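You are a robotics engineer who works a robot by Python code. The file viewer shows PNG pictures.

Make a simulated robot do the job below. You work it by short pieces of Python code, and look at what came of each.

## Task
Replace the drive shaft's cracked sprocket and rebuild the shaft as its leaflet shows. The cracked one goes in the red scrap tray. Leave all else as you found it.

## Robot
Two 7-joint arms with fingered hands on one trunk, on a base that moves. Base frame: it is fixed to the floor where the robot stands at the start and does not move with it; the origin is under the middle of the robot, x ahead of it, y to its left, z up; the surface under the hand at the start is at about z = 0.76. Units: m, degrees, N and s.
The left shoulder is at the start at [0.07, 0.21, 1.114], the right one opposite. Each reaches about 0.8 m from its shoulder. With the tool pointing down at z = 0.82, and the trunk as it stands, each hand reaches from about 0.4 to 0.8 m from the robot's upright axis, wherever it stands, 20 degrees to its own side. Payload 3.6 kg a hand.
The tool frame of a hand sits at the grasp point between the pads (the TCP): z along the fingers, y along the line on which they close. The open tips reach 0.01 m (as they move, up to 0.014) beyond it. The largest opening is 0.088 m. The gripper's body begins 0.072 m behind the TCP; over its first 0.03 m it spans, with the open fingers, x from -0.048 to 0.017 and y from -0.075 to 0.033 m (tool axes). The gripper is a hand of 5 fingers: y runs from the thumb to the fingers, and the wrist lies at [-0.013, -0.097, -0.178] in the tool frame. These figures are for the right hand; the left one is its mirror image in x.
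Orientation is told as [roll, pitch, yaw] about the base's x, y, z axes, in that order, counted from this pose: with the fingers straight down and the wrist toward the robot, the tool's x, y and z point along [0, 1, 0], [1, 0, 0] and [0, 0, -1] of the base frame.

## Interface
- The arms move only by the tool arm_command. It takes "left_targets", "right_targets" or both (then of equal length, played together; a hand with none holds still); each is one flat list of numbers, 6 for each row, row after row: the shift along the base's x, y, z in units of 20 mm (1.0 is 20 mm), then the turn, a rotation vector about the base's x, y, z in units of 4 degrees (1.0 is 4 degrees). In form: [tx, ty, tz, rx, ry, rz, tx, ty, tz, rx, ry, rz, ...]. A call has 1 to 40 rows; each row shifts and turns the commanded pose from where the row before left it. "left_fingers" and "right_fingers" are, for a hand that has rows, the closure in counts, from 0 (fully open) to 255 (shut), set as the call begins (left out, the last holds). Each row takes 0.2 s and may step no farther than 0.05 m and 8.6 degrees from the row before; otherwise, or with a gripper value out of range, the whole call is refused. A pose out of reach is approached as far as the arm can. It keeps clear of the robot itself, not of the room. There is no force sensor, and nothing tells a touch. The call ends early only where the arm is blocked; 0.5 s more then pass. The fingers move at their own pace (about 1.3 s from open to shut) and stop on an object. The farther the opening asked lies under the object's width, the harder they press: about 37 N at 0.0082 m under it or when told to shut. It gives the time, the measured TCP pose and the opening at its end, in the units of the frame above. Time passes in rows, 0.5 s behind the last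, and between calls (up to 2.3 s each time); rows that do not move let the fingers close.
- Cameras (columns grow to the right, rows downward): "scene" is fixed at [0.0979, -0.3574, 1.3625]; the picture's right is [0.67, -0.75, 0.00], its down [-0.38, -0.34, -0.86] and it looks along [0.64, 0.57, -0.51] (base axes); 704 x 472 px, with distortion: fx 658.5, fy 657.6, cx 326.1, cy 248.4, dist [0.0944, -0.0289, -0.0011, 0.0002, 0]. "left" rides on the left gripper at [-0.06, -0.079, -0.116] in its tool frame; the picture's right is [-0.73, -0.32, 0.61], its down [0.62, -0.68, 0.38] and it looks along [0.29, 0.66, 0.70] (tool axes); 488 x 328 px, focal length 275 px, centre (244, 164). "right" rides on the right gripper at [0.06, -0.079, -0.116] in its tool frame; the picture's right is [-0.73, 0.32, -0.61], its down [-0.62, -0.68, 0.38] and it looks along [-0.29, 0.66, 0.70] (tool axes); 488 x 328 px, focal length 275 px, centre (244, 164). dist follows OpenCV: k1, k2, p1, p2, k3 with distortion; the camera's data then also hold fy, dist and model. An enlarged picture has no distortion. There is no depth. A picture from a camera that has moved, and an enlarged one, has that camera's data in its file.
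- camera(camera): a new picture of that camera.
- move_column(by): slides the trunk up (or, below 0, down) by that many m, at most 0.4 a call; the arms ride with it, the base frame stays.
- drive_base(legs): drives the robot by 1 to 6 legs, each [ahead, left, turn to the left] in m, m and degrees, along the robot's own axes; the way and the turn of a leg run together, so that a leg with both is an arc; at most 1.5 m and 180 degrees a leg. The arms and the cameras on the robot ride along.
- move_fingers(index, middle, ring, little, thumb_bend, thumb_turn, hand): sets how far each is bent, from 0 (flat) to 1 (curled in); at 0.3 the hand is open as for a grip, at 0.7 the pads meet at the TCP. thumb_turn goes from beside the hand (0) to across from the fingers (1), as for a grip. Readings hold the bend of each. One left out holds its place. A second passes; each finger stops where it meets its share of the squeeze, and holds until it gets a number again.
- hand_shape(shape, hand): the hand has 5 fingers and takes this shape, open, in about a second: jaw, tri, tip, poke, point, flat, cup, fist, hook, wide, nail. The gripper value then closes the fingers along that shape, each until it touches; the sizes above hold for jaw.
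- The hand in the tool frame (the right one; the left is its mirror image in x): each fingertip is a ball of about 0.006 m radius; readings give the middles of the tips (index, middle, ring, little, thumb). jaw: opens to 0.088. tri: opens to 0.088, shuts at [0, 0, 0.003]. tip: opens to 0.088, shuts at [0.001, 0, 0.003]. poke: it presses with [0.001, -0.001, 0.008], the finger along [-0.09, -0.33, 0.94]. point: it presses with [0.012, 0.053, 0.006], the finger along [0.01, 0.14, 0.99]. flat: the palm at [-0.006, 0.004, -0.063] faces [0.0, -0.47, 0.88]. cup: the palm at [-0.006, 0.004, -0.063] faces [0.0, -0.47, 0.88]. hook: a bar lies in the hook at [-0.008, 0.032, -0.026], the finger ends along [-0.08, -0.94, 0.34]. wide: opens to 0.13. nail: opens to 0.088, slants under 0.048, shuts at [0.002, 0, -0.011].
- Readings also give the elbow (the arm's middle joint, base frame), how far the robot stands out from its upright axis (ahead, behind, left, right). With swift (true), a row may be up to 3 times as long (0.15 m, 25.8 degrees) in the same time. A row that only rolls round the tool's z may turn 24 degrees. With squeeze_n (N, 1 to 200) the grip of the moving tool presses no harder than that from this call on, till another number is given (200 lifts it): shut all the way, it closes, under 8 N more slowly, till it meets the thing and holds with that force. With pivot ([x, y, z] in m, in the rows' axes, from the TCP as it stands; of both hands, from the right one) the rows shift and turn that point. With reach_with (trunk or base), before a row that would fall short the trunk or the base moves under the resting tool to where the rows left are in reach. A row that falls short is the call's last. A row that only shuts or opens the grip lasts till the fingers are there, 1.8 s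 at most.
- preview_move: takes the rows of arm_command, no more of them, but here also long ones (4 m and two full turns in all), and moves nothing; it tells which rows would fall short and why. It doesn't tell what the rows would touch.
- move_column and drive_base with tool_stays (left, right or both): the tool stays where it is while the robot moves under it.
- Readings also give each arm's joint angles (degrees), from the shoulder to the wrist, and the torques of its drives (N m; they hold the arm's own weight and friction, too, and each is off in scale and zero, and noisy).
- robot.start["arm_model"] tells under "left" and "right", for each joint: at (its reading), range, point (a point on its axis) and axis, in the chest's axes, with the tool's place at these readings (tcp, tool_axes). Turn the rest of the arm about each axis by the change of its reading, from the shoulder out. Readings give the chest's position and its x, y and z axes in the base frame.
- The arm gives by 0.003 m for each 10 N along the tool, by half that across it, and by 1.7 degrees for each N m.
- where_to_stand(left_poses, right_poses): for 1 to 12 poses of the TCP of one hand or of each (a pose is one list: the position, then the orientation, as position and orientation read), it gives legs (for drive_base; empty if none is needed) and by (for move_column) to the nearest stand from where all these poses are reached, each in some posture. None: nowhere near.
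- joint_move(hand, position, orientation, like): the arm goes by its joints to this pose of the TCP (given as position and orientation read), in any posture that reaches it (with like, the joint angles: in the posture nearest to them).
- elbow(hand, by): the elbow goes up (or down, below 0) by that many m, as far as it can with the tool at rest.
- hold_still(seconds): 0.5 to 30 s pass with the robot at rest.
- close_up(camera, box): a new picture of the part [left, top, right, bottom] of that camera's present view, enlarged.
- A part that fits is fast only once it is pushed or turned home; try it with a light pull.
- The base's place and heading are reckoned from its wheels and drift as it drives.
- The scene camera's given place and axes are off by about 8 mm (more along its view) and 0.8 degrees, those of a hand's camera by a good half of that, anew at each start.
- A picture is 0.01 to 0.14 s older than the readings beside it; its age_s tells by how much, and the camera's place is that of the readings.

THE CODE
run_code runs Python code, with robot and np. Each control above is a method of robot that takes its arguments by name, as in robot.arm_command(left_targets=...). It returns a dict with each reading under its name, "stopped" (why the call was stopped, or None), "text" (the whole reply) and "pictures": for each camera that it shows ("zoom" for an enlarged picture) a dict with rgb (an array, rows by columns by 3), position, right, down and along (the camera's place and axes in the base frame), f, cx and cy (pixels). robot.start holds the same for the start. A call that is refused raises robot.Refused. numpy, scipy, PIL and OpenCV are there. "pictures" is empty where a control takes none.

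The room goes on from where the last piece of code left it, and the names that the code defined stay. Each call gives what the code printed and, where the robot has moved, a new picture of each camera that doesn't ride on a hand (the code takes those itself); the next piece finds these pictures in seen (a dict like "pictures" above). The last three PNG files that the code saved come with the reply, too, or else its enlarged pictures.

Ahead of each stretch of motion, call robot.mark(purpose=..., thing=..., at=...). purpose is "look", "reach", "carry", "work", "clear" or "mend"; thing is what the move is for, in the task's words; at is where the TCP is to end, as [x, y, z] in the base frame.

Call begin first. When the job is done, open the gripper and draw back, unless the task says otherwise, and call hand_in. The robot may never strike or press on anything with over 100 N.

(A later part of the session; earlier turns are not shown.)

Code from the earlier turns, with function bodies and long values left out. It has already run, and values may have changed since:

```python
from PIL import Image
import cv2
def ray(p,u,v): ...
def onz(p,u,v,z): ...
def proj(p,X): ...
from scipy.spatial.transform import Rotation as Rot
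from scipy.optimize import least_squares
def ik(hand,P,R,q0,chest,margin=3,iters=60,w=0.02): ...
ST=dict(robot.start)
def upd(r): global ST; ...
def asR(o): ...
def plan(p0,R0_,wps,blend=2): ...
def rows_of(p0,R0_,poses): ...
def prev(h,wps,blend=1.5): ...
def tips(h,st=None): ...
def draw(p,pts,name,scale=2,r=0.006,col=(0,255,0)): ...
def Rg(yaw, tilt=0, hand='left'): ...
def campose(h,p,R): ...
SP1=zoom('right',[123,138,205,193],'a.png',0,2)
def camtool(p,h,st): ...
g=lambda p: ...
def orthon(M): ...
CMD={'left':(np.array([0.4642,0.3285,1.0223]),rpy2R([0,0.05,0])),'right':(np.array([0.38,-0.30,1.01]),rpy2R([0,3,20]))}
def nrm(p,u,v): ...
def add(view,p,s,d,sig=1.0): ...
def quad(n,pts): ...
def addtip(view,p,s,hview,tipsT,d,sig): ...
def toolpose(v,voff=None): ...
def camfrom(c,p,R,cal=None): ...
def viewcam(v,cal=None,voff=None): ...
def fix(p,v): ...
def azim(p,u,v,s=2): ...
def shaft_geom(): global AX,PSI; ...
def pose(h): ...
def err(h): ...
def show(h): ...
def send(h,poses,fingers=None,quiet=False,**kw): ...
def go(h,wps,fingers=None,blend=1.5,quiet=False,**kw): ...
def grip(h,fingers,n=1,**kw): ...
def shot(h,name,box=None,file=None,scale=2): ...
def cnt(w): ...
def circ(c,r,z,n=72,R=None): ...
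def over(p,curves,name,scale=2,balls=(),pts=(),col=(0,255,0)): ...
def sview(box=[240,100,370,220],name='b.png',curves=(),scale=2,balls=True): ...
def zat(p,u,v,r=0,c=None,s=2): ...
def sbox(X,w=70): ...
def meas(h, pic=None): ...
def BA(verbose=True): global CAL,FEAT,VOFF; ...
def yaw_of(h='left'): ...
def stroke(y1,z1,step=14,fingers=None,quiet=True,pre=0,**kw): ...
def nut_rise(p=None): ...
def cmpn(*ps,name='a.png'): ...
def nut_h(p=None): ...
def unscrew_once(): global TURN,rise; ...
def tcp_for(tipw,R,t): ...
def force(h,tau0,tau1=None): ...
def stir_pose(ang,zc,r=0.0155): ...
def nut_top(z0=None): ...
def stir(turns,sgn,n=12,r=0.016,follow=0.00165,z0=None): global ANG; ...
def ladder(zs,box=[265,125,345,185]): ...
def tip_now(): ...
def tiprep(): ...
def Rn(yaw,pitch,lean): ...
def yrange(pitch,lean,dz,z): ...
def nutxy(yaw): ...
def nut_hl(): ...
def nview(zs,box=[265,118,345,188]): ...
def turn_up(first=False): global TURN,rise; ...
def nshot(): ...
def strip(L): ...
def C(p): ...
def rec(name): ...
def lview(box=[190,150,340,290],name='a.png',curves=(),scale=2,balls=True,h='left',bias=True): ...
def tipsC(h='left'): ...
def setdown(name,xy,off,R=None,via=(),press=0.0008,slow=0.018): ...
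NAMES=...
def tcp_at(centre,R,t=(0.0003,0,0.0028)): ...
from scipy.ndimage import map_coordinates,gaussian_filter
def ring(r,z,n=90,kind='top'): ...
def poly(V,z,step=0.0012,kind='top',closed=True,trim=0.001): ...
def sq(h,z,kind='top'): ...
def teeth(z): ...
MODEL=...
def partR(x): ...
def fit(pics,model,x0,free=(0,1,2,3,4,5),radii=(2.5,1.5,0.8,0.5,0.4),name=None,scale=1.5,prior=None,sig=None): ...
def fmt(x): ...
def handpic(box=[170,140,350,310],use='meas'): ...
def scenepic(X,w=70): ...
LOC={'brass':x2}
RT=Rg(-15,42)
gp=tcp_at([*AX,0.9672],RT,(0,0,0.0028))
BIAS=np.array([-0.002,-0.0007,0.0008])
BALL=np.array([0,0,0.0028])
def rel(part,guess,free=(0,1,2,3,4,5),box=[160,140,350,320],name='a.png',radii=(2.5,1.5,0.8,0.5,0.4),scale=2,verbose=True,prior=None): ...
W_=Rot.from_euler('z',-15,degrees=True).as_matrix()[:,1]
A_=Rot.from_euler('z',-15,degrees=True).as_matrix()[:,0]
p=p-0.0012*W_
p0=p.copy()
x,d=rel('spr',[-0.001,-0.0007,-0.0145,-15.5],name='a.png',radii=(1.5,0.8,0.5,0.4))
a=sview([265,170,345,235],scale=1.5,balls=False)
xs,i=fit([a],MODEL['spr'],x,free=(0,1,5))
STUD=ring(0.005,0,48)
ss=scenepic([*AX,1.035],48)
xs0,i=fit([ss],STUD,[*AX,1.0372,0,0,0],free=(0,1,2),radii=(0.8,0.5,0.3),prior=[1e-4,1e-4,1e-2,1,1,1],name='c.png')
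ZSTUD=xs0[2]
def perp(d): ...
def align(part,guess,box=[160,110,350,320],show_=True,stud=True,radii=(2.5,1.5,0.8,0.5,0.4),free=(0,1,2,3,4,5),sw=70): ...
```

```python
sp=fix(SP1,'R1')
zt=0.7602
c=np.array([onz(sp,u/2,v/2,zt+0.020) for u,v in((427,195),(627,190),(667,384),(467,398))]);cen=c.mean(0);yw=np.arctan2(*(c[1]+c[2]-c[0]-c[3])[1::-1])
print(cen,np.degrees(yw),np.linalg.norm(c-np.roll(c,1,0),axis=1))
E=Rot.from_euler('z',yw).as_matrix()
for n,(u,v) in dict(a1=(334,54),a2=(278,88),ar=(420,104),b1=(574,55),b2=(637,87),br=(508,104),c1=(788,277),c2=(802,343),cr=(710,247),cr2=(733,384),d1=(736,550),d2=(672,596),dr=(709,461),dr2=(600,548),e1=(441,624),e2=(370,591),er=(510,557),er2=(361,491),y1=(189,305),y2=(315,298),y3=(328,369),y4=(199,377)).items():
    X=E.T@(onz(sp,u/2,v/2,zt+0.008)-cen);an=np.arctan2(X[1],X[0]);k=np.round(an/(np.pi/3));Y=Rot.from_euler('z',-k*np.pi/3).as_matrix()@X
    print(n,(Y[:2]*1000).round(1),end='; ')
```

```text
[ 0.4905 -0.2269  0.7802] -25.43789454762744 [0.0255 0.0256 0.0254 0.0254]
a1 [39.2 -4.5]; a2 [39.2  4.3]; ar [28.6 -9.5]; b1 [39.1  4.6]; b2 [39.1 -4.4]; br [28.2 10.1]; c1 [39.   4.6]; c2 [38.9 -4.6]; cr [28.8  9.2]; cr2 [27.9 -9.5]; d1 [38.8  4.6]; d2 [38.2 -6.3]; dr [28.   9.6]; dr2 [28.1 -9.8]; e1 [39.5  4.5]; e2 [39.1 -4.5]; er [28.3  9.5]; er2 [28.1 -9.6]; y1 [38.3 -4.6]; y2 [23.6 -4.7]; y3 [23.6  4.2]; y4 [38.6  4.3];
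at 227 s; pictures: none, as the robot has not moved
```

```python
HQ=0.0127
def teeth(z):
    out=[]
    for k in range(6):
        c,s=np.cos(np.pi/3*k),np.sin(np.pi/3*k);M=np.array([[c,-s],[s,c]])
        out+=poly(np.array([(0.0284,-0.0096),(0.0393,-0.0046),(0.0393,0.0046),(0.0284,0.0096)])@M.T,z,0.0012,'top',False)
    return out
MODEL['spr']=ring(0.023,0.020)+sq(HQ,0.020)+teeth(0.008)+poly([(-0.0384,0.0044),(-0.0384,-0.0044),(-0.0236,-0.0044),(-0.0236,0.0044)],0.0082,0.001,'top')
MODEL['blue']=ring(0.022,0.012)+sq(HQ,0.012)+ring(0.022,0,90,'front');MODEL['green']=ring(0.022,0.0225)+sq(HQ,0.0225)+ring(0.022,0,90,'front')
def hit_cyl(W,cam,c,r,z0,z1):
    d=cam-W;o=W[:,:2]-c;a=(d[:,:2]**2).sum(1);b=(o*d[:,:2]).sum(1);disc=b*b-a*((o*o).sum(1)-r*r);s=np.sqrt(np.maximum(disc,0))
    t0=np.maximum((-b-s)/a,0.002);t1=(-b+s)/a
    za=W[:,2]+t0*d[:,2];zb=W[:,2]+t1*d[:,2]
    return (disc>0)&(t1>t0)&(np.maximum(za,zb)>z0)&(np.minimum(za,zb)<z1)
def hit_caps(W,cam,A,B,r):
    out=np.zeros(len(W),bool);d=cam-W;L=np.linalg.norm(d,axis=1);d=d/L[:,None]
    for s in np.linspace(0,1,8):
        o=A+s*(B-A)-W;t=(o*d).sum(1);out|=(t>-0.002)&(np.linalg.norm(o-t[:,None]*d,axis=1)<r)
    return out
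def hidden(W,P,p,x,isstud):
    cam=p['position'];h=np.zeros(len(W),bool)
    if not isstud:
        for r,z0,z1 in((0.0068,1.0,1.038),(0.0108,0.97,1.006),(0.0165,0.77,0.9712)):h|=hit_cyl(W,cam,AX,r,z0,z1)
        if np.linalg.norm(P[:,:2],axis=1).max()>0.035:h|=(P[:,2]<0.01)&hit_cyl(W,cam,x[:2],0.0232,x[2]+0.009,x[2]+0.0205)&(np.linalg.norm(W[:,:2]-x[:2],axis=1)>0.0234)
    T=CMD['left'][0]+BIAS;R=CMD['left'][1];f=np.array(ST['left_fingertips'])
    for A,B,r in((f[4],f[4]*[1,1,0]+[0,-0.008,-0.032],0.0095),(f[4]*[1,1,0]+[0,-0.008,-0.032],[0,-0.03,-0.07],0.014),(f[0],f[0]*[1,1,0]+[-0.003,0.008,-0.03],0.008)):
        h|=hit_caps(W,cam,T+R@np.array(A),T+R@np.array(B),r)
    return h
def fit(pics,model,x0,free=(0,1,2,3,4,5),radii=(1.2,0.8,0.5,0.4),name=None,scale=1.5,prior=None,search=4,occl=True):
    x=np.array(x0,float);free=list(free)
    P=np.vstack([m[0] for m in model]);T=np.vstack([m[1] for m in model]);N=np.vstack([m[2] for m in model]);K=np.concatenate([[m[3]]*len(m[0]) for m in model])
    ims=[gaussian_filter(np.asarray(p['rgb']).astype(np.float32)**0.8,(1,1,0)) for p in pics]
    def geom(p):
        R=partR(x);W=x[:3]+P@R.T;v=p['position']-W;vh=v/np.linalg.norm(v[:,:2],axis=1)[:,None];f=((N@R.T)*vh).sum(1)
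        ok=(K=='top')|((K=='front')&(f>0.15))
        if occl:ok&=~hidden(W,P,p,x,model is STUD)
        uv=proj(p,W);t=proj(p,W+1e-4*T@R.T)-uv;t/=np.linalg.norm(t,axis=1)[:,None];n=np.c_[t[:,1],-t[:,0]]
        H,Wd=p['rgb'].shape[:2];ok&=(uv[:,0]>3)&(uv[:,0]<Wd-3)&(uv[:,1]>3)&(uv[:,1]<H-3)
        return ok,uv,t,n,p['f']/np.mean(-v@p['along'])/1000
    if search:
        p=pics[0];ok,uv,t,n,pm=geom(p);im=gaussian_filter(ims[0],(0.2*pm,0.2*pm,0));gy,gx=np.gradient(im,axis=(0,1));best=(-1,)
        S=np.arange(-search,search+0.01,0.25)*pm;H,Wd=im.shape[:2];uv=uv[ok];n=n[ok]
        for du in S:
            U=np.clip(np.round(uv[:,0]+du-0.5).astype(int),0,Wd-1)[None];V=np.clip(np.round(uv[None,:,1]+S[:,None]-0.5).astype(int),0,H-1)
            g=np.linalg.norm(gx[V,U]*n[None,:,0,None]+gy[V,U]*n[None,:,1,None],axis=-1);sc=np.sqrt(np.minimum(g,6)).mean(1);j=sc.argmax()
            if sc[j]>best[0]:best=(sc[j],du,S[j])
        c=x[:3]+P.mean(0);u0=proj(p,c)[0];o,d=ray(p,u0[0]+best[1],u0[1]+best[2])
        x[:3]+=(o+d*np.linalg.norm(c-o) if 2 in free else o+d*(c[2]-o[2])/d[2])-c
    xr=x.copy()
    for rad in radii:
        data=[]
        for p,im in zip(pics,ims):
            ok,uv,t,n,pxmm=geom(p);s=np.arange(-np.ceil(rad*pxmm*2)-2,np.ceil(rad*pxmm*2)+2.1)*0.5;prof=0
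            for dt in(-1.5,0,1.5):
                Q=uv[:,None]+s[None,:,None]*n[:,None]+dt*t[:,None]-0.5
                prof=prof+np.stack([map_coordinates(im[...,c],[Q[...,1],Q[...,0]],order=1,mode='nearest') for c in range(3)],-1)/3
            g=np.linalg.norm(prof[:,2:]-prof[:,:-2],axis=-1);s1=s[1:-1]
            gw=np.minimum(g,8+0.3*g)*np.exp(-0.5*(s1/(rad*pxmm))**2);gw[:,0]=gw[:,-1]=0
            gw[:,1:-1]*=(g[:,1:-1]>=g[:,2:])&(g[:,1:-1]>=g[:,:-2])
            j=np.clip(gw.argmax(1),1,len(s1)-2);I=np.arange(len(P));a_,b_,c_=g[I,j-1],g[I,j],g[I,j+1]
            off=s1[j]+0.25*np.clip((a_-c_)/(a_-2*b_+c_-1e-9),-2,2);ok&=(gw[I,j]>0.5)&(b_>0.9)
            data.append((p,ok,uv+off[:,None]*n,n,pxmm))
        def res(y):
            z=x.copy();z[free]=y;W=z[:3]+P@partR(z).T
            r=[((proj(p,W[ok])-e[ok])*n[ok]).sum(1)/pm for p,ok,e,n,pm in data]
            if prior is not None:
                for k in range(6):r.append((z-xr)[free]/np.array(prior)[free]*0.05)
            return np.concatenate(r)
        s=least_squares(res,x[free],loss='cauchy',f_scale=max(rad/4,0.1),x_scale=np.array([1e-3]*3+[0.03]*3)[free]);x[free]=s.x
    m=sum(d[1].sum() for d in data);r=res(x[free])[:m];info='n %d inl %.2f'%(m,np.mean(abs(r)<0.2))
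    if name:
        L=[]
        for p,ok,e,n,pm in data:
            im=cv2.resize(np.asarray(p['rgb']).astype(np.uint8),None,fx=scale,fy=scale,interpolation=cv2.INTER_CUBIC)
            for u in proj(p,x[:3]+P[ok]@partR(x).T):cv2.circle(im,tuple(int(round(k*16)) for k in(u*scale-0.5)),16,(0,255,0),-1,cv2.LINE_AA,4)
            L.append(im)
        h=max(i.shape[0] for i in L);Image.fromarray(np.hstack([np.pad(i,((0,h-i.shape[0]),(0,0),(0,0))) for i in L])).save(name)
    return x,info
def lbox(X,w=82):
    P,Q=camfrom('left',CMD['left'][0]+BIAS,CMD['left'][1]);c=Q.T@(np.array(X)-P);u,v=244+275*c[0]/c[2],164+275*c[1]/c[2];h=w*328/488
    u=np.clip(u,w/2,488-w/2);v=np.clip(v,h/2,328-h/2);return [int(u-w/2),int(v-h/2),int(u+w/2),int(v+h/2)]
def rel(part,guess,free=(0,1,2,3,4,5),box=None,name='a.png',radii=(1.5,1.0,0.7,0.5,0.4),scale=2,verbose=True,prior=None,search=4):
    mid=CMD['left'][0]+BIAS+CMD['left'][1]@BALL
    x0=np.r_[mid+np.array(guess[:3]),np.radians(guess[3:5]) if len(guess)>4 else (0,0),np.radians(guess[-1])]
    p=lview(box or lbox(x0[:3]+[0,0,0.012],210 if part=='spr' else 180),name=None)
    if part not in('spr','blue','green'):free=[f for f in free if f!=5]
    x,i=fit([p],MODEL[part],x0,free=free,name=name,scale=scale,radii=radii,prior=prior,search=search)
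    yw=np.degrees(np.arctan2(CMD['left'][1][1,1],CMD['left'][1][0,1]));E=Rot.from_euler('z',yw,degrees=True).as_matrix()
    if verbose:print(part,'from pinch (along,left,up) mm',(E.T@(x[:3]-mid)*1000).round(2),'tilt(about along,left)',np.degrees(E.T@np.r_[x[3:5],0])[:2].round(1),'yaw %.1f'%np.degrees(x[5]),i)
    return x,x[:3]-mid
def align(part,guess,stud=True,sw=80,free=(0,1,2,3,4,5)):
    x,d=rel(part,guess,name=None,free=free)
    A=[np.eye(3)/0.002];b=[np.zeros(3)];L=[]
    if stud:
        p=lview(lbox([*AX,ZSTUD]),name=None)
        xs,i=fit([p],STUD,[*AX,ZSTUD,0,0,0],free=(0,1),radii=(0.4,0.3,0.2),name='c.png',scale=1);e=np.r_[AX,ZSTUD]-xs[:3]
        M=perp(xs[:3]-p['position']);A+=[M/0.0002];b+=[M@e/0.0002];print(' stud says hand off',(M@e*1000).round(2),i)
    s=scenepic(x[:3]+[0,0,0.008],sw)
    x2,i=fit([s],MODEL[part],x,free=(0,1,5) if part in('spr','blue','green') else (0,1),radii=(1,0.7,0.5,0.4),search=3);e=x2[:3]-x[:3]
    M=perp(x2[:3]-s['position']);A.append(M/0.0003);b.append(M@e/0.0003);print(' scene says',(M@e*1000).round(2),'yaw %.1f'%np.degrees(x2[5]),i)
    A=np.vstack(A);b=np.concatenate(b);dl=np.linalg.lstsq(A,b,rcond=None)[0]
    xt=x.copy();xt[:3]+=dl
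    print(' hand off',(dl*1000).round(2),'resid',np.abs(A@dl-b).max().round(1),'PART FROM AXIS mm',((xt[:2]-AX)*1000).round(2),'z %.4f'%xt[2],'readings',((meas('left')[0]-CMD['left'][0]-BIAS)*1000).round(1))
    q=lview([160,110,350,320],name=None);q['position']=q['position']+dl
    P=np.vstack([m[0] for m in MODEL[part] if m[3]=='top' or part=='cap']);Wp=xt[:3]+P@partR(xt).T;Sp=STUD[0][0]+np.r_[AX,ZSTUD]
    for pic,sc in((q,1.6),(s,1.1)):
        im=cv2.resize(np.asarray(pic['rgb']).astype(np.uint8),None,fx=sc,fy=sc,interpolation=cv2.INTER_CUBIC)
        for u in proj(pic,np.vstack([Wp,Sp])):cv2.circle(im,tuple(int(round(k*16)) for k in(u*sc-0.5)),12,(0,255,0),-1,cv2.LINE_AA,4)
        L.append(im)
    h=max(i.shape[0] for i in L);Image.fromarray(np.hstack([np.pad(i,((0,h-i.shape[0]),(0,0),(0,0))) for i in L])).save('a.png')
    return xt,dl
xt,dl=align('spr',[-0.001,-0.0007,-0.0145,-15.5])
```

```text
spr from pinch (along,left,up) mm [ -1.    -1.07 -14.62] tilt(about along,left) [-0.4 -0.1] yaw -15.8 n 212 inl 0.80
 stud says hand off [-0.21  0.4  -0.4 ] n 48 inl 1.00
 scene says [-0.44 -0.16 -0.8 ] yaw -15.0 n 233 inl 0.68
 hand off [ 0.08  0.14 -0.91] resid 0.5 PART FROM AXIS mm [-1.47 -1.79] z 0.9757 readings [-1.7  0.1 -1.1]
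at 227 s; pictures: c.png, a.png
```

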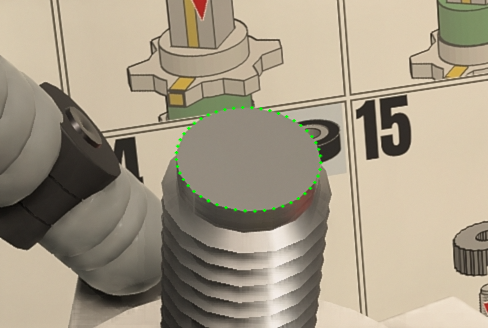

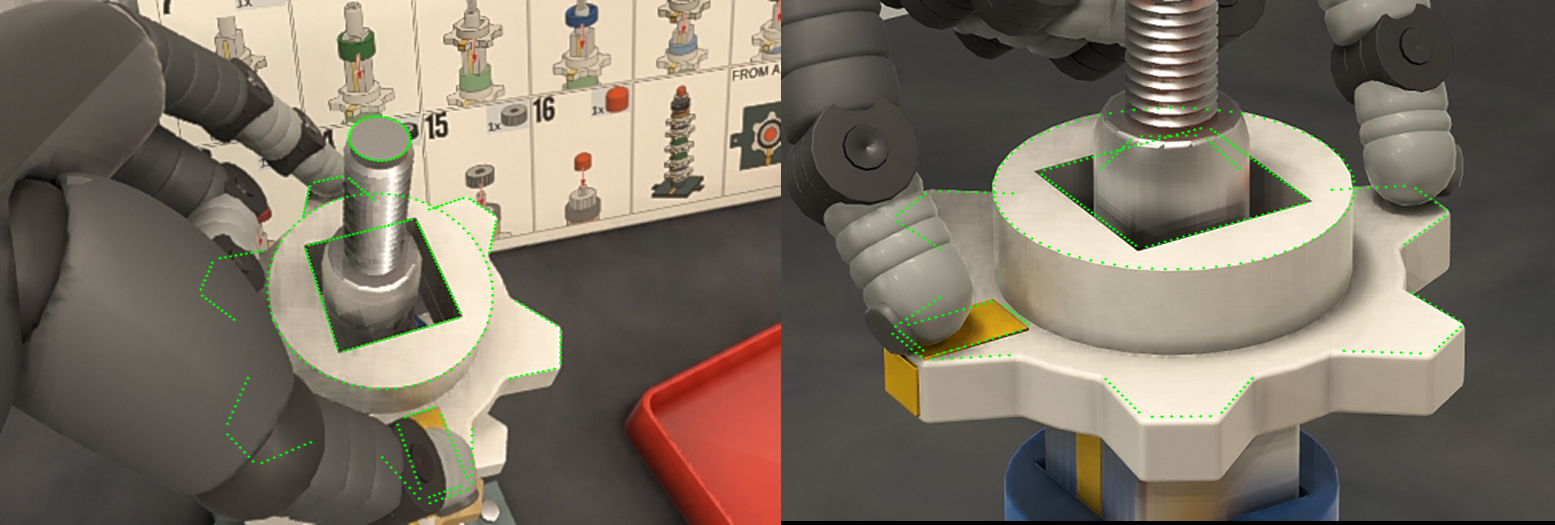

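```python
p,R=pose('left')
go('left',[(p+[0.0015,0.0018,-0.002],None,0.003)],blend=0.5);tau0=ST['left_joint torques']
xt,dl=align('spr',[-0.001,-0.0007,-0.0145,-15.5])
```

```text
left t 227.5 cmd [0.6348 0.1535 0.9905] [-42.  -0. -15.] err mm [-3.1 -0.9 -0.8] deg [0.2 0.1 0.1] open 0.0641 q [94.1, 47.2, -95.4, 76.1, 126.3, -43.3, 13.3] chest z 1.109 stopped None
spr from pinch (along,left,up) mm [ -0.94  -1.12 -14.82] tilt(about along,left) [-0.6 -0. ] yaw -15.8 n 205 inl 0.74
 stud says hand off [ 0.03  0.34 -0.2 ] n 48 inl 1.00
 scene says [-0.2  -0.26 -0.61] yaw -15.5 n 234 inl 0.65
 hand off [ 0.32  0.06 -0.73] resid 0.5 PART FROM AXIS mm [ 0.31 -0.14] z 0.9737 readings [-0.7  0.3 -1.7]
at 227 s; pictures: scene, c.png, a.png
```

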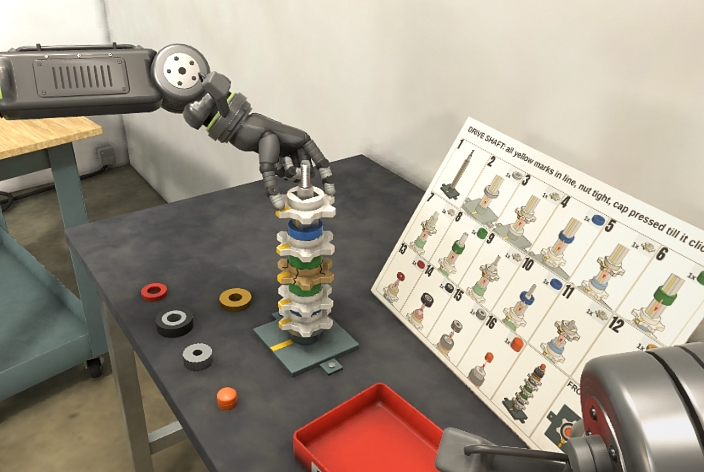

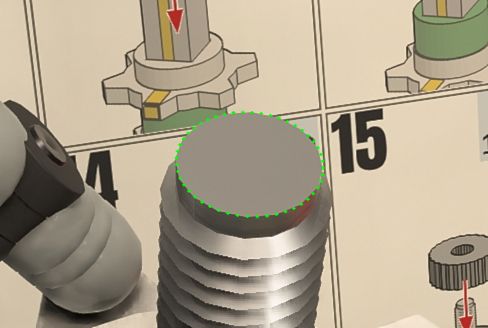

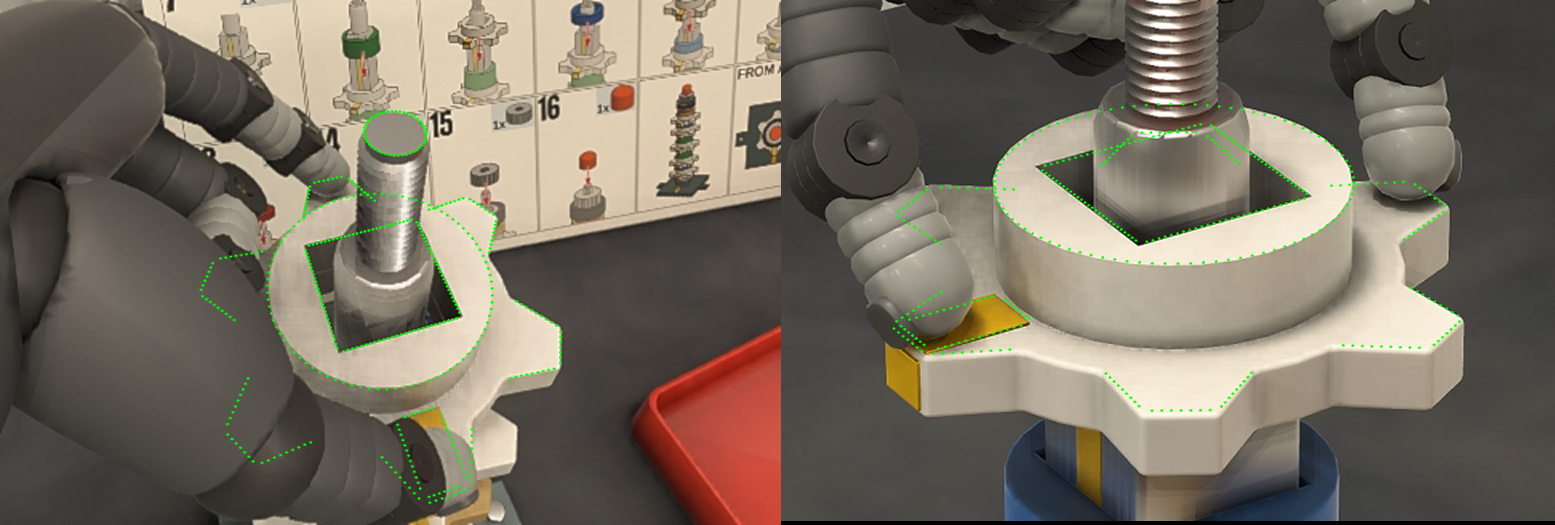

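```python
p,R=pose('left')
go('left',[(p+[-0.0002,0.0001,-0.0205],None,0.004)],blend=0.8);print(force('left',tau0))
x,d=rel('spr',[-0.001,-0.0007,-0.0145,-15.5],name=None,search=0)
assert abs(d[2]+0.0146)<0.002
grip('left',cnt(0.070),quiet=True)
p,R=pose('left');p=p+[0,0,0.0022]-0.0014*W_-0.0008*A_
go('left',[(p,None,0.003)],blend=0.5,quiet=True)
grip('left',255,squeeze_n=10);print(ST['left_fingertips'])
x,d=rel('spr',[0,0,-0.0168,-15.5],name='a.png')
a=sview([260,175,350,245],scale=1.5,balls=False)
```

```text
left t 229.0 cmd [0.6346 0.1536 0.97  ] [-42.   0. -15.] err mm [-2.1 -0.5 -0.2] deg [0.2 0.1 0.1] open 0.0643 q [91.6, 47.1, -95.7, 75.8, 126.9, -41.3, 11.1] chest z 1.1124 stopped None
[ 1.3  0.6 -0.6]
spr from pinch (along,left,up) mm [ -1.32  -1.35 -14.51] tilt(about along,left) [-0.5  0.1] yaw -15.4 n 190 inl 0.73
left t 233.9 cmd [0.6334 0.1524 0.9722] [-42.   0. -15.] err mm [-3.1  0.9 -0.9] deg [ 0.2  0.1 -0. ] open 0.0389 q [91.9, 47.4, -95.8, 76.5, 126.6, -41.1, 11.6] chest z 1.1124 stopped None
[[0.0008, 0.0247, 0.0039], [0.0065, -0.0028, -0.0463], [0.0213, -0.0062, -0.0515], [0.0306, -0.0065, -0.0562], [-0.0004, -0.028, 0.0024]]
spr from pinch (along,left,up) mm [ -1.42  -0.01 -16.31] tilt(about along,left) [0.  0.9] yaw -15.4 n 153 inl 0.80
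at 234 s; pictures: scene, a.png, b.png
```

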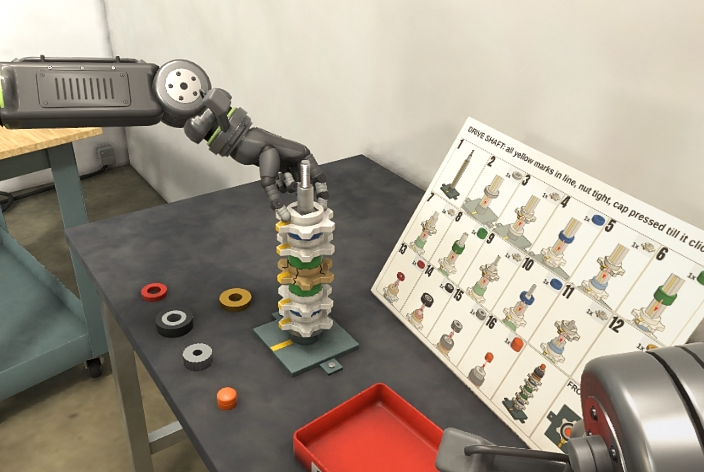

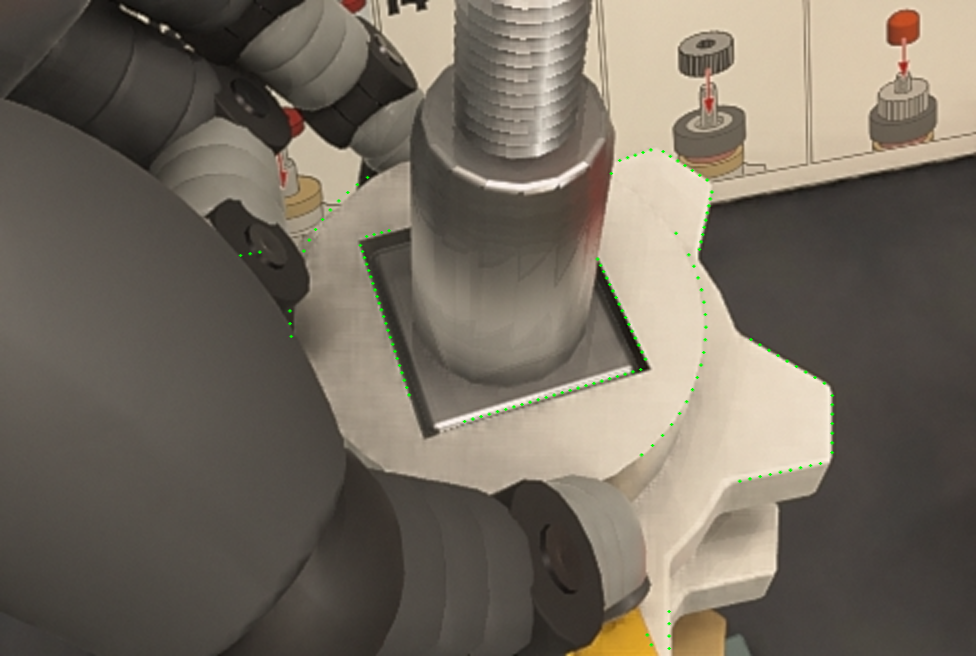

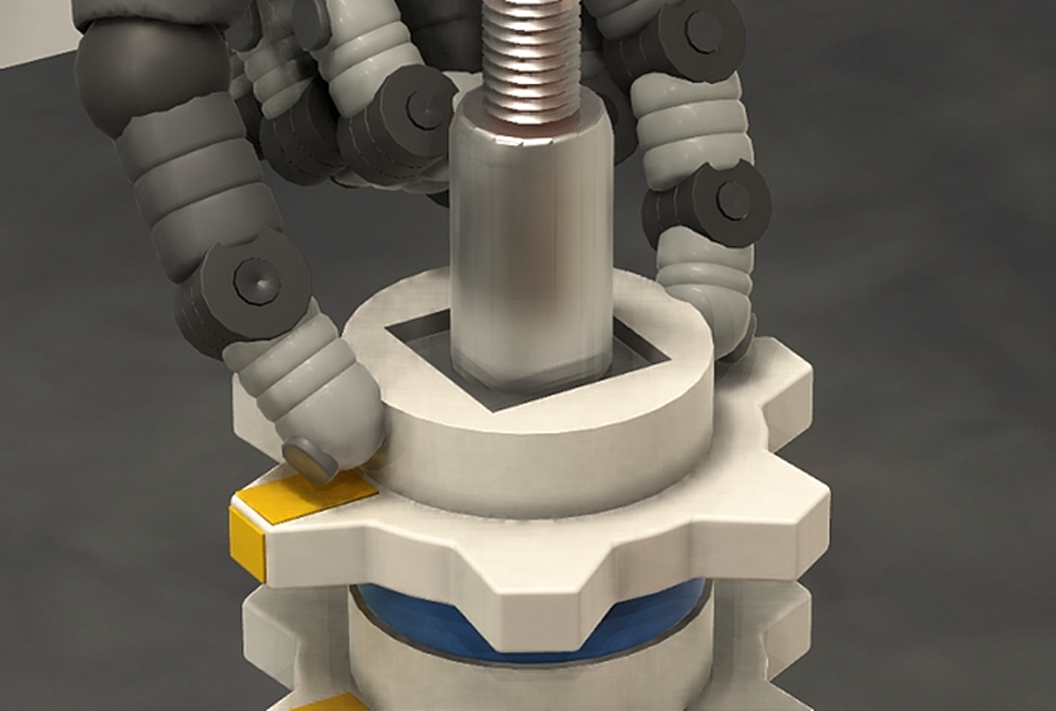

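```python
robot.mark(purpose='carry',thing='top sprocket',at=[0.632,0.152,1.066])
p,R=pose('left')
go('left',[(p+[0,0,0.022],None,0.006),(p+[0,0,0.055],None,0.012),(p+[0,0,0.094],None,0.02)],blend=1)
x,d=rel('spr',[-0.001,0,-0.0165,-15.5],name='a.png')
a=sview([245,115,365,205],scale=1.5,balls=False)
```

```text
left t 236.5 cmd [0.6334 0.1524 1.0662] [-42.   0. -15.] err mm [-2.5 -0.6 -1.6] deg [0.3 0.1 0.1] open 0.0386 q [101.9, 46.3, -94.8, 74.6, 126.5, -49.9, 18.3] chest z 1.1119 stopped None
spr from pinch (along,left,up) mm [ -1.26  -0.1  -16.79] tilt(about along,left) [ 0.2 -1.1] yaw -17.1 n 217 inl 0.79
at 237 s; pictures: scene, a.png, b.png
```

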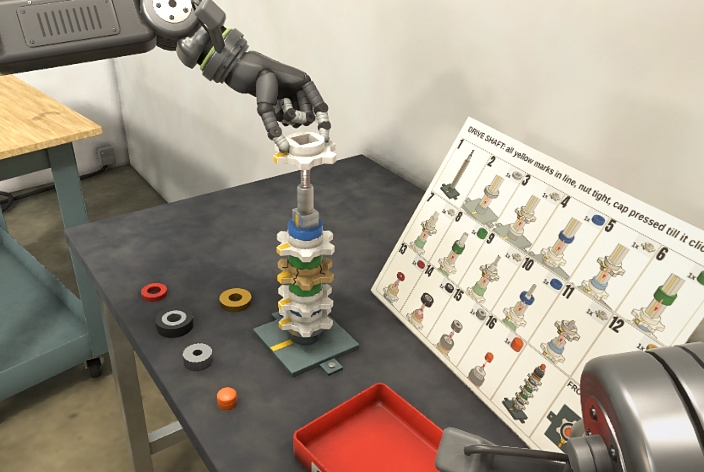

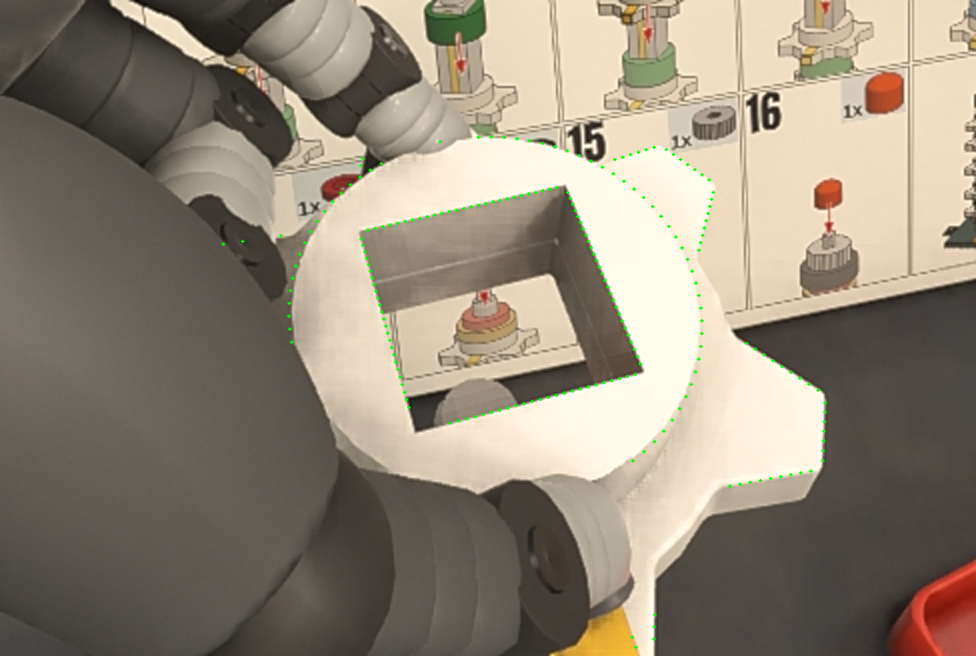

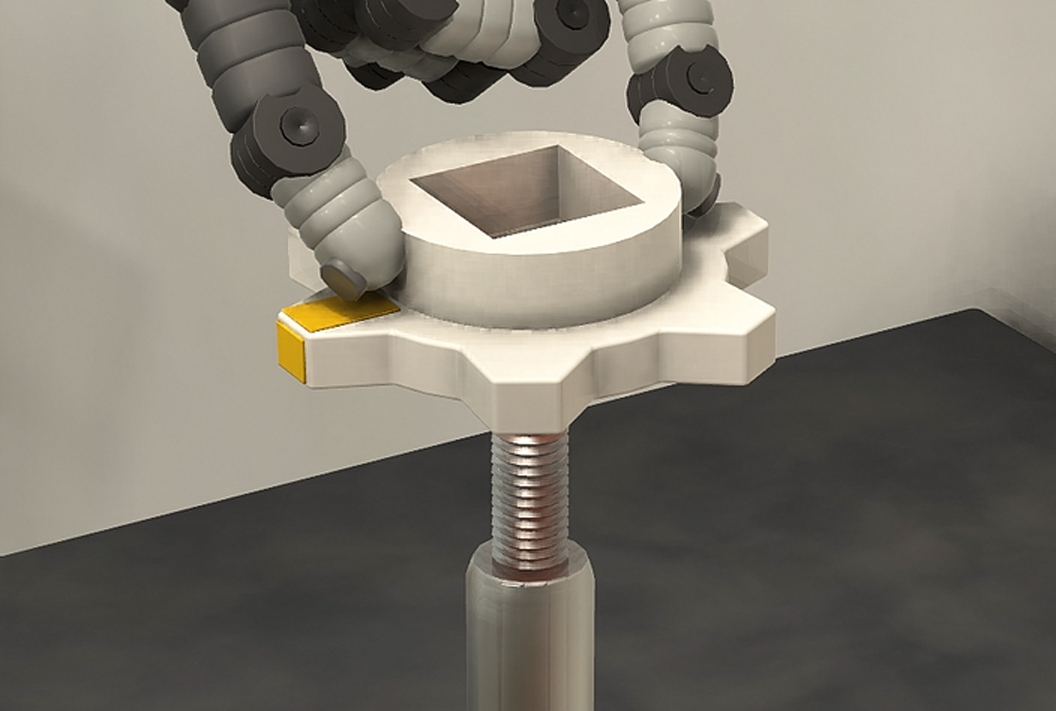

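```python
BIAS=np.array([-0.0022,-0.0003,0.0003])
R15=Rg(15,42)
via=[([0.633,0.24,1.062],Rg(-8,42)),([0.638,0.36,0.95],Rg(8,42))]
prev('left',via+[(C([0.64,0.387,0.778]),R15)])
setdown('s11',[0.64,0.387],0.0189,R=R15,via=via,press=0.0008)
x,d=rel('spr',[-0.001,0,-0.0165,13],name='a.png',scale=1.5);print(fmt(x))
a=sview(sbox(CMD['left'][0]+[0,0,0.01],130),scale=1.5,balls=False)
```

```text
13 rows: every row is in reach
left fingertips at the last pose, as now bent (base frame): [[0.665, 0.39, 0.775], [0.628, 0.423, 0.809], [0.622, 0.437, 0.804], [0.618, 0.446, 0.801], [0.613, 0.379, 0.776]]
left t 240.2 cmd [0.6422 0.3873 0.778 ] [-42.   0.  15.] err mm [-2.  -0.5  0.8] deg [-0.2 -0.1 -0.2] open 0.0388 q [60.1, 55.1, -80.5, 52.9, 140.4, -29.2, -13.2] chest z 1.1114 stopped None
(array([-2. , -0.5,  0.8]), array([-2.0607,  0.7924,  1.9928])) [10.87, 5.09, 4.71, 0.38, 0.15, 0.3, -0.15]
spr from pinch (along,left,up) mm [ -1.84  -1.49 -15.72] tilt(about along,left) [0.2 0.1] yaw 14.8 n 221 inl 0.83
xyz [0.6391 0.3833 0.7605] tilt [0.2 0.2] yaw 14.8
at 240 s; pictures: scene, a.png, b.png
```

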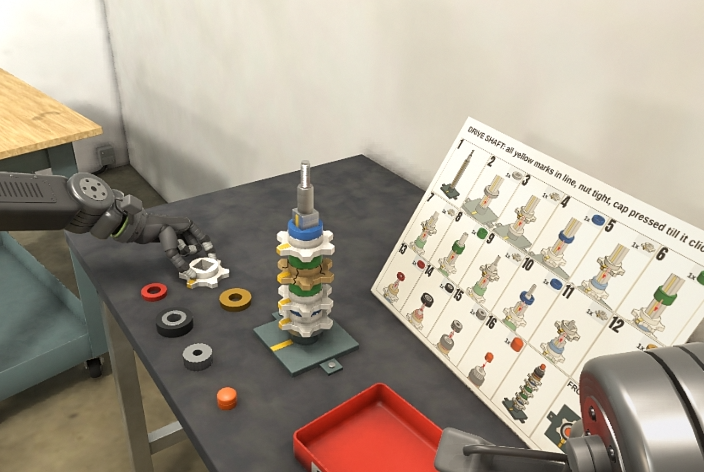

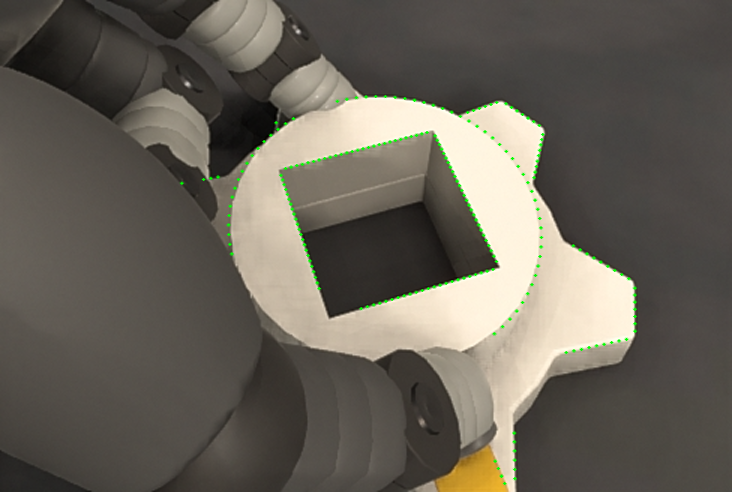

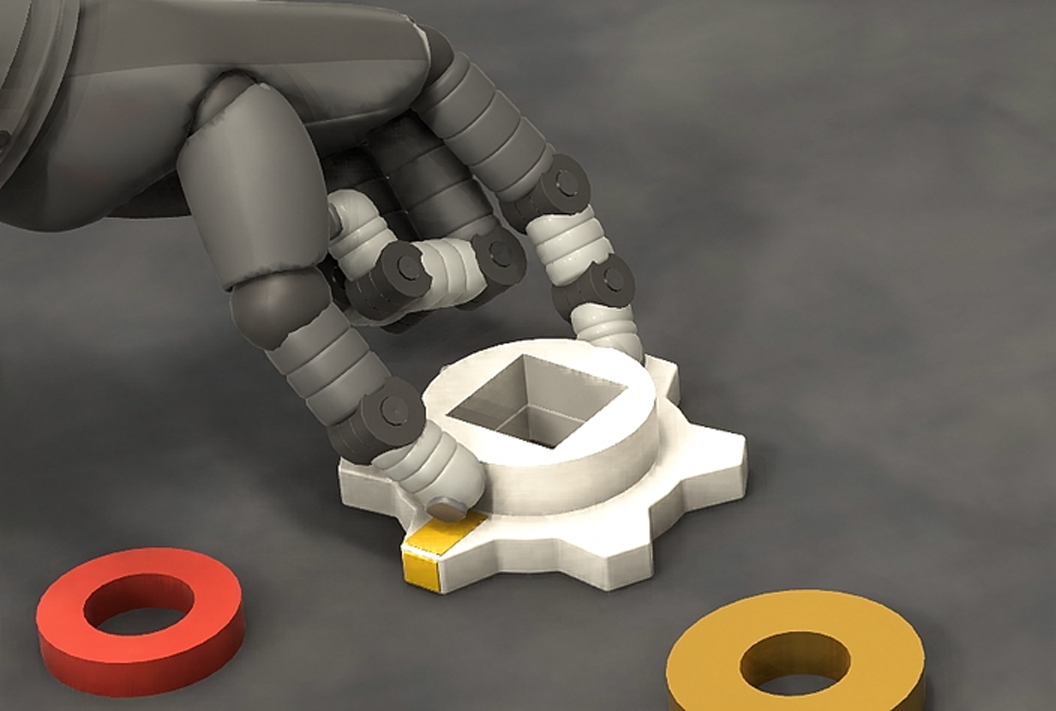

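```python
def release(name,part,guess,w=0.062):
    p,R=pose('left');robot.mark(purpose='clear',thing=NAMES[name],at=list((p+[0,0,0.04]).round(3)))
    grip('left',cnt(w),quiet=True)
    x,d=rel(part,guess,name='c.png',scale=1);LOC[name]=x;REL[name]=d;rec(name);print(name,fmt(x))
REL={}
release('s11','spr',[-0.001,-0.002,-0.016,14.8])
def to_shaft(name,zball,via,w=0.062,R=None):
    R=RT if R is None else R
    gp=tcp_at([*AX,zball],R,BALL)-0.0003*W_
    robot.mark(purpose='reach',thing=NAMES[name],at=list(gp.round(3)))
    p,_=pose('left')
    go('left',[(p+[0,0,0.04],None,0.03)]+list(via)+[(C([gp[0],gp[1],1.062]),R),(C([gp[0],gp[1],1.02]),R,0.025),(C(gp+[0,0,0.015]),None,0.025),(C(gp),None,0.010)],fingers=cnt(w))
to_shaft('blue',0.9485,[([0.638,0.34,0.97],Rg(5,42)),([0.635,0.22,1.06],Rg(-12,42))])
x,d=rel('blue',[0,0,-0.008,-15],name='a.png',free=(0,1,2,5));print(meas('left')[2:])
a=sview([255,185,355,262],scale=1.5)
```

```text
spr from pinch (along,left,up) mm [ -1.87  -2.08 -15.6 ] tilt(about along,left) [0.1 0.3] yaw 14.5 n 256 inl 0.84
s11 xyz [0.6392 0.3827 0.7606] tilt [-0.   0.3] yaw 14.5
left t 245.9 cmd [0.6337 0.1521 0.9503] [-42.   0. -15.] err mm [-1.9 -0.7  0. ] deg [0.2 0.3 0.2] open 0.0595 q [85.2, 46.9, -88.6, 75.5, 121.2, -42.4, 12.5] chest z 1.111 stopped None
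blue from pinch (along,left,up) mm [ -0.86  -0.95 -10.64] tilt(about along,left) [0. 0.] yaw -19.0 n 80 inl 0.90
(array([-1.8963, -0.7387,  0.0192]), array([-0.818 , -0.7146,  0.2878]))
at 246 s; pictures: scene, c.png, a.png, b.png
```

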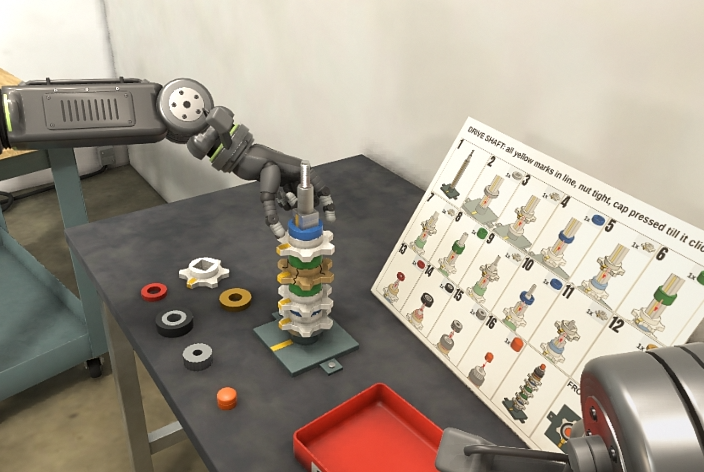

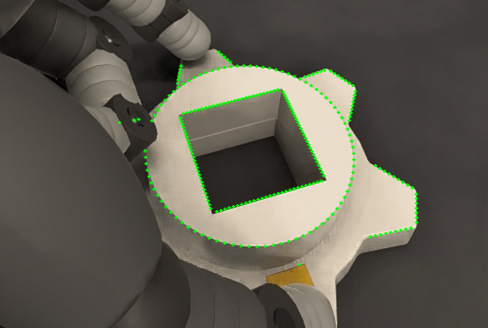

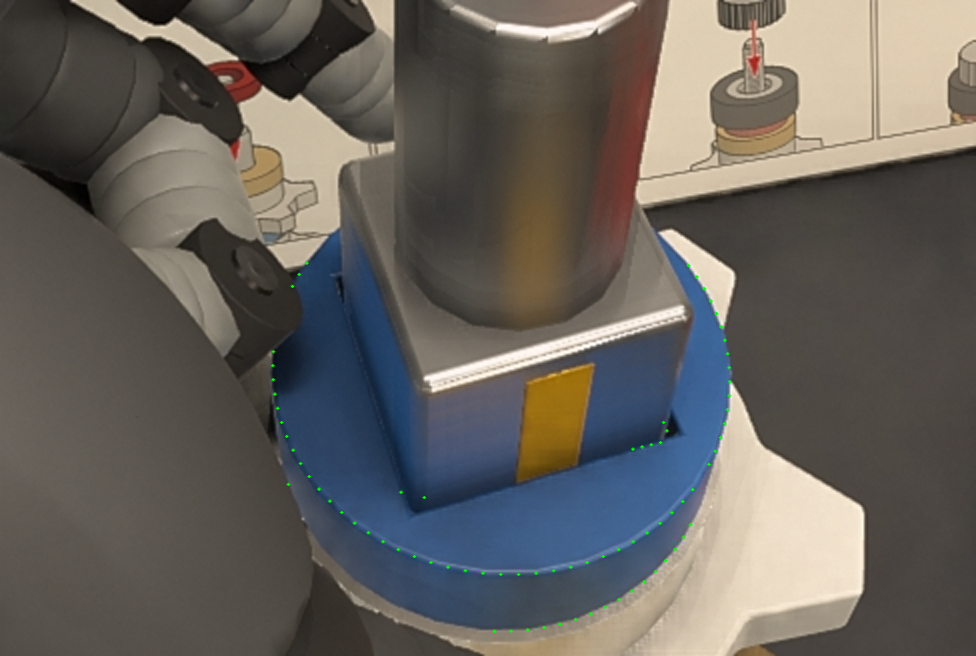

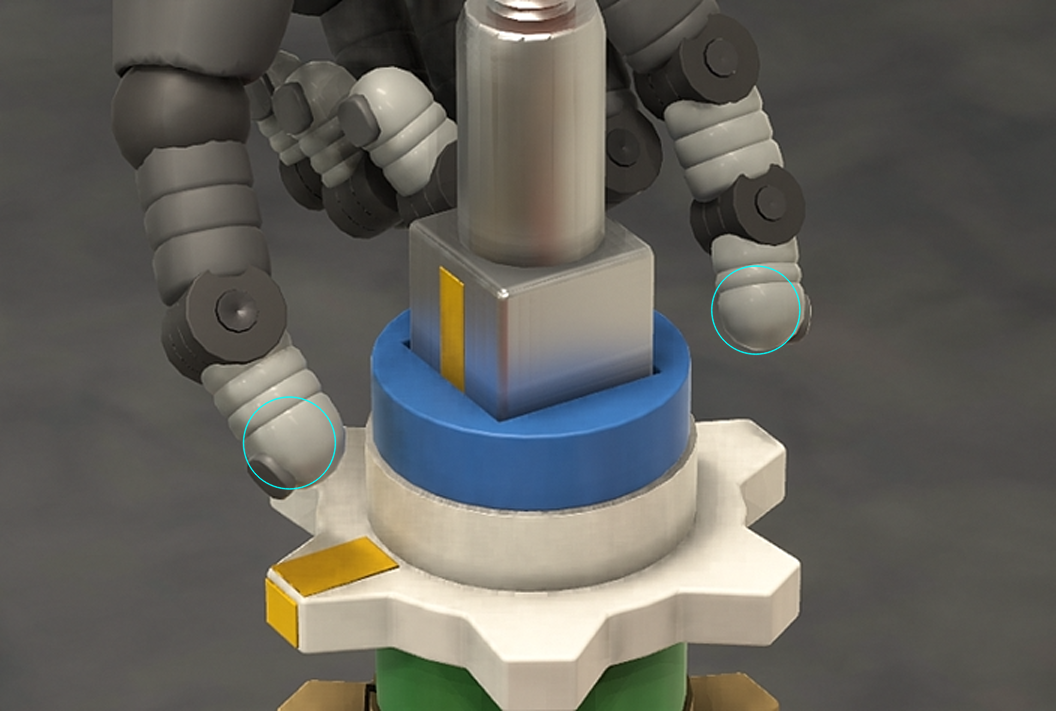

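```python
def lift_off(name,part,guess,zsq,ztop=1.064,sq_=10,lo=0.033,hi=0.043):
    grip('left',255,squeeze_n=sq_)
    if not lo<ST['left_opening']<hi: print('opening?',ST['left_opening'],ST['left_fingertips']);return
    p,R=pose('left');robot.mark(purpose='carry',thing=NAMES[name],at=[round(p[0],3),round(p[1],3),ztop])
    z=lambda h:np.r_[p[:2],h]
    go('left',[(z(zsq),None,0.008),(z(1.025),None,0.014),(z(ztop),None,0.02)],blend=1)
    return rel(part,guess,name='a.png',scale=1.5)
MODEL['blue']=ring(0.0217,0.012)+sq(HQ,0.012)+ring(0.022,0.0003,90,'front');MODEL['green']=ring(0.0217,0.0225)+sq(HQ,0.0225)+ring(0.022,0.0003,90,'front')
r=lift_off('blue','blue',[-0.001,0,-0.008,-15],0.984,ztop=1.058)
a=sview([245,125,365,215],scale=1.3,balls=False)
```

```text
left t 247.4 cmd [0.6337 0.1521 0.9503] [-42.   0. -15.] err mm [-0.8 -0.2  0.5] deg [0.2 0.4 0.2] open 0.0379 q [85.2, 46.9, -88.6, 75.4, 121.2, -42.4, 12.4] chest z 1.111 stopped None
left t 250.0 cmd [0.6337 0.1521 1.058 ] [-42.   0. -15.] err mm [-3.4  0.4  0.2] deg [0.1 0.3 0.1] open 0.0375 q [97.3, 46.5, -87.9, 74.5, 121.5, -52.2, 20.2] chest z 1.1075 stopped None
blue from pinch (along,left,up) mm [-1.05 -1.93 -7.79] tilt(about along,left) [-1.7 -1.3] yaw -16.0 n 159 inl 0.73
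at 250 s; pictures: scene, a.png, b.png
```

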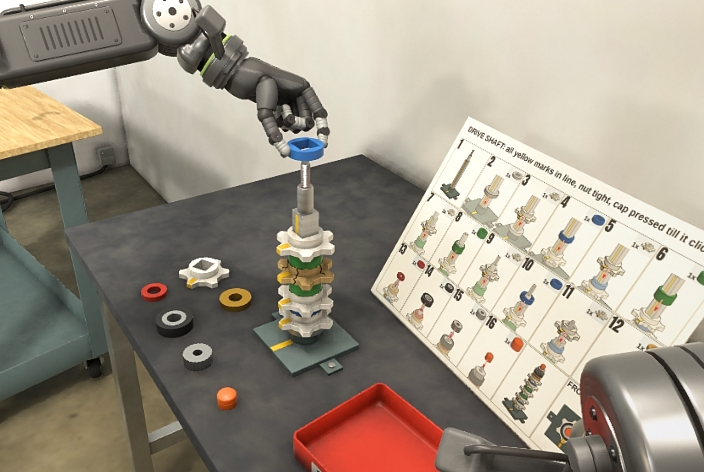

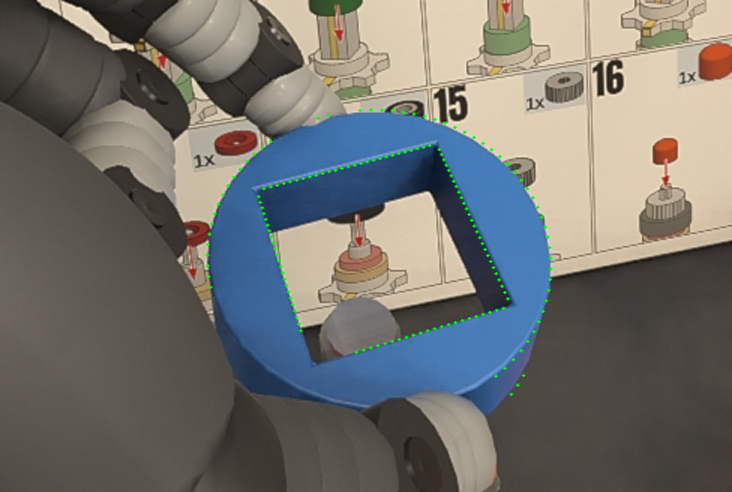

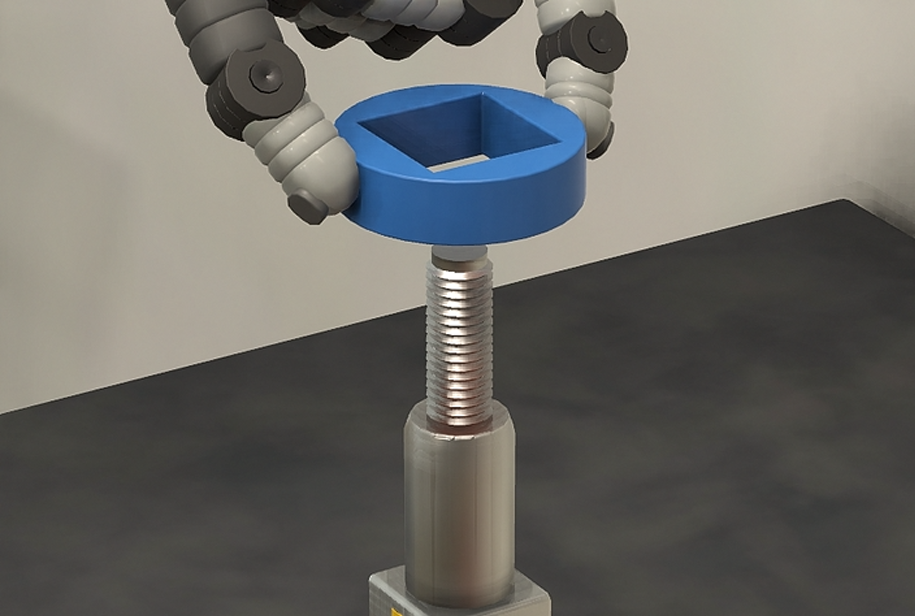

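```python
R25=Rg(25,42)
via=[([0.628,0.26,1.055],Rg(-3,42)),([0.605,0.45,0.94],Rg(20,42))]
prev('left',via+[(C([0.60,0.482,0.77]),R25)])
setdown('blue',[0.60,0.482],0.0103,R=R25,via=via,press=0.0003)
x,d=rel('blue',[0,-0.002,-0.008,24],name='a.png',scale=1.5);print(fmt(x))
a=sview(sbox(CMD['left'][0]+[0,0,0.01],110),scale=1.3,balls=False)
```

```text
15 rows: every row is in reach
left fingertips at the last pose, as now bent (base frame): [[0.622, 0.49, 0.768], [0.582, 0.516, 0.801], [0.574, 0.528, 0.796], [0.569, 0.537, 0.793], [0.576, 0.469, 0.769]]
left t 253.9 cmd [0.6022 0.4823 0.7699] [-42.  -0.  25.] err mm [-3.9  1.3  0.2] deg [-0.  -0.1  0.2] open 0.0373 q [48.7, 62.7, -68.3, 52.5, 141.6, -28.2, -15.0] chest z 1.112 stopped None
(array([-3.9,  1.3,  0.2]), array([-4.3671, -0.3415, -0.3391])) [9.09, 8.32, 4.7, 1.24, 0.13, 0.16, -0.06]
blue from pinch (along,left,up) mm [-1.16 -2.06 -7.27] tilt(about along,left) [ 0.2 -0.6] yaw 25.0 n 155 inl 0.90
xyz [0.6006 0.4779 0.7609] tilt [ 0.4 -0.5] yaw 25.0
at 254 s; pictures: scene, a.png, b.png
```

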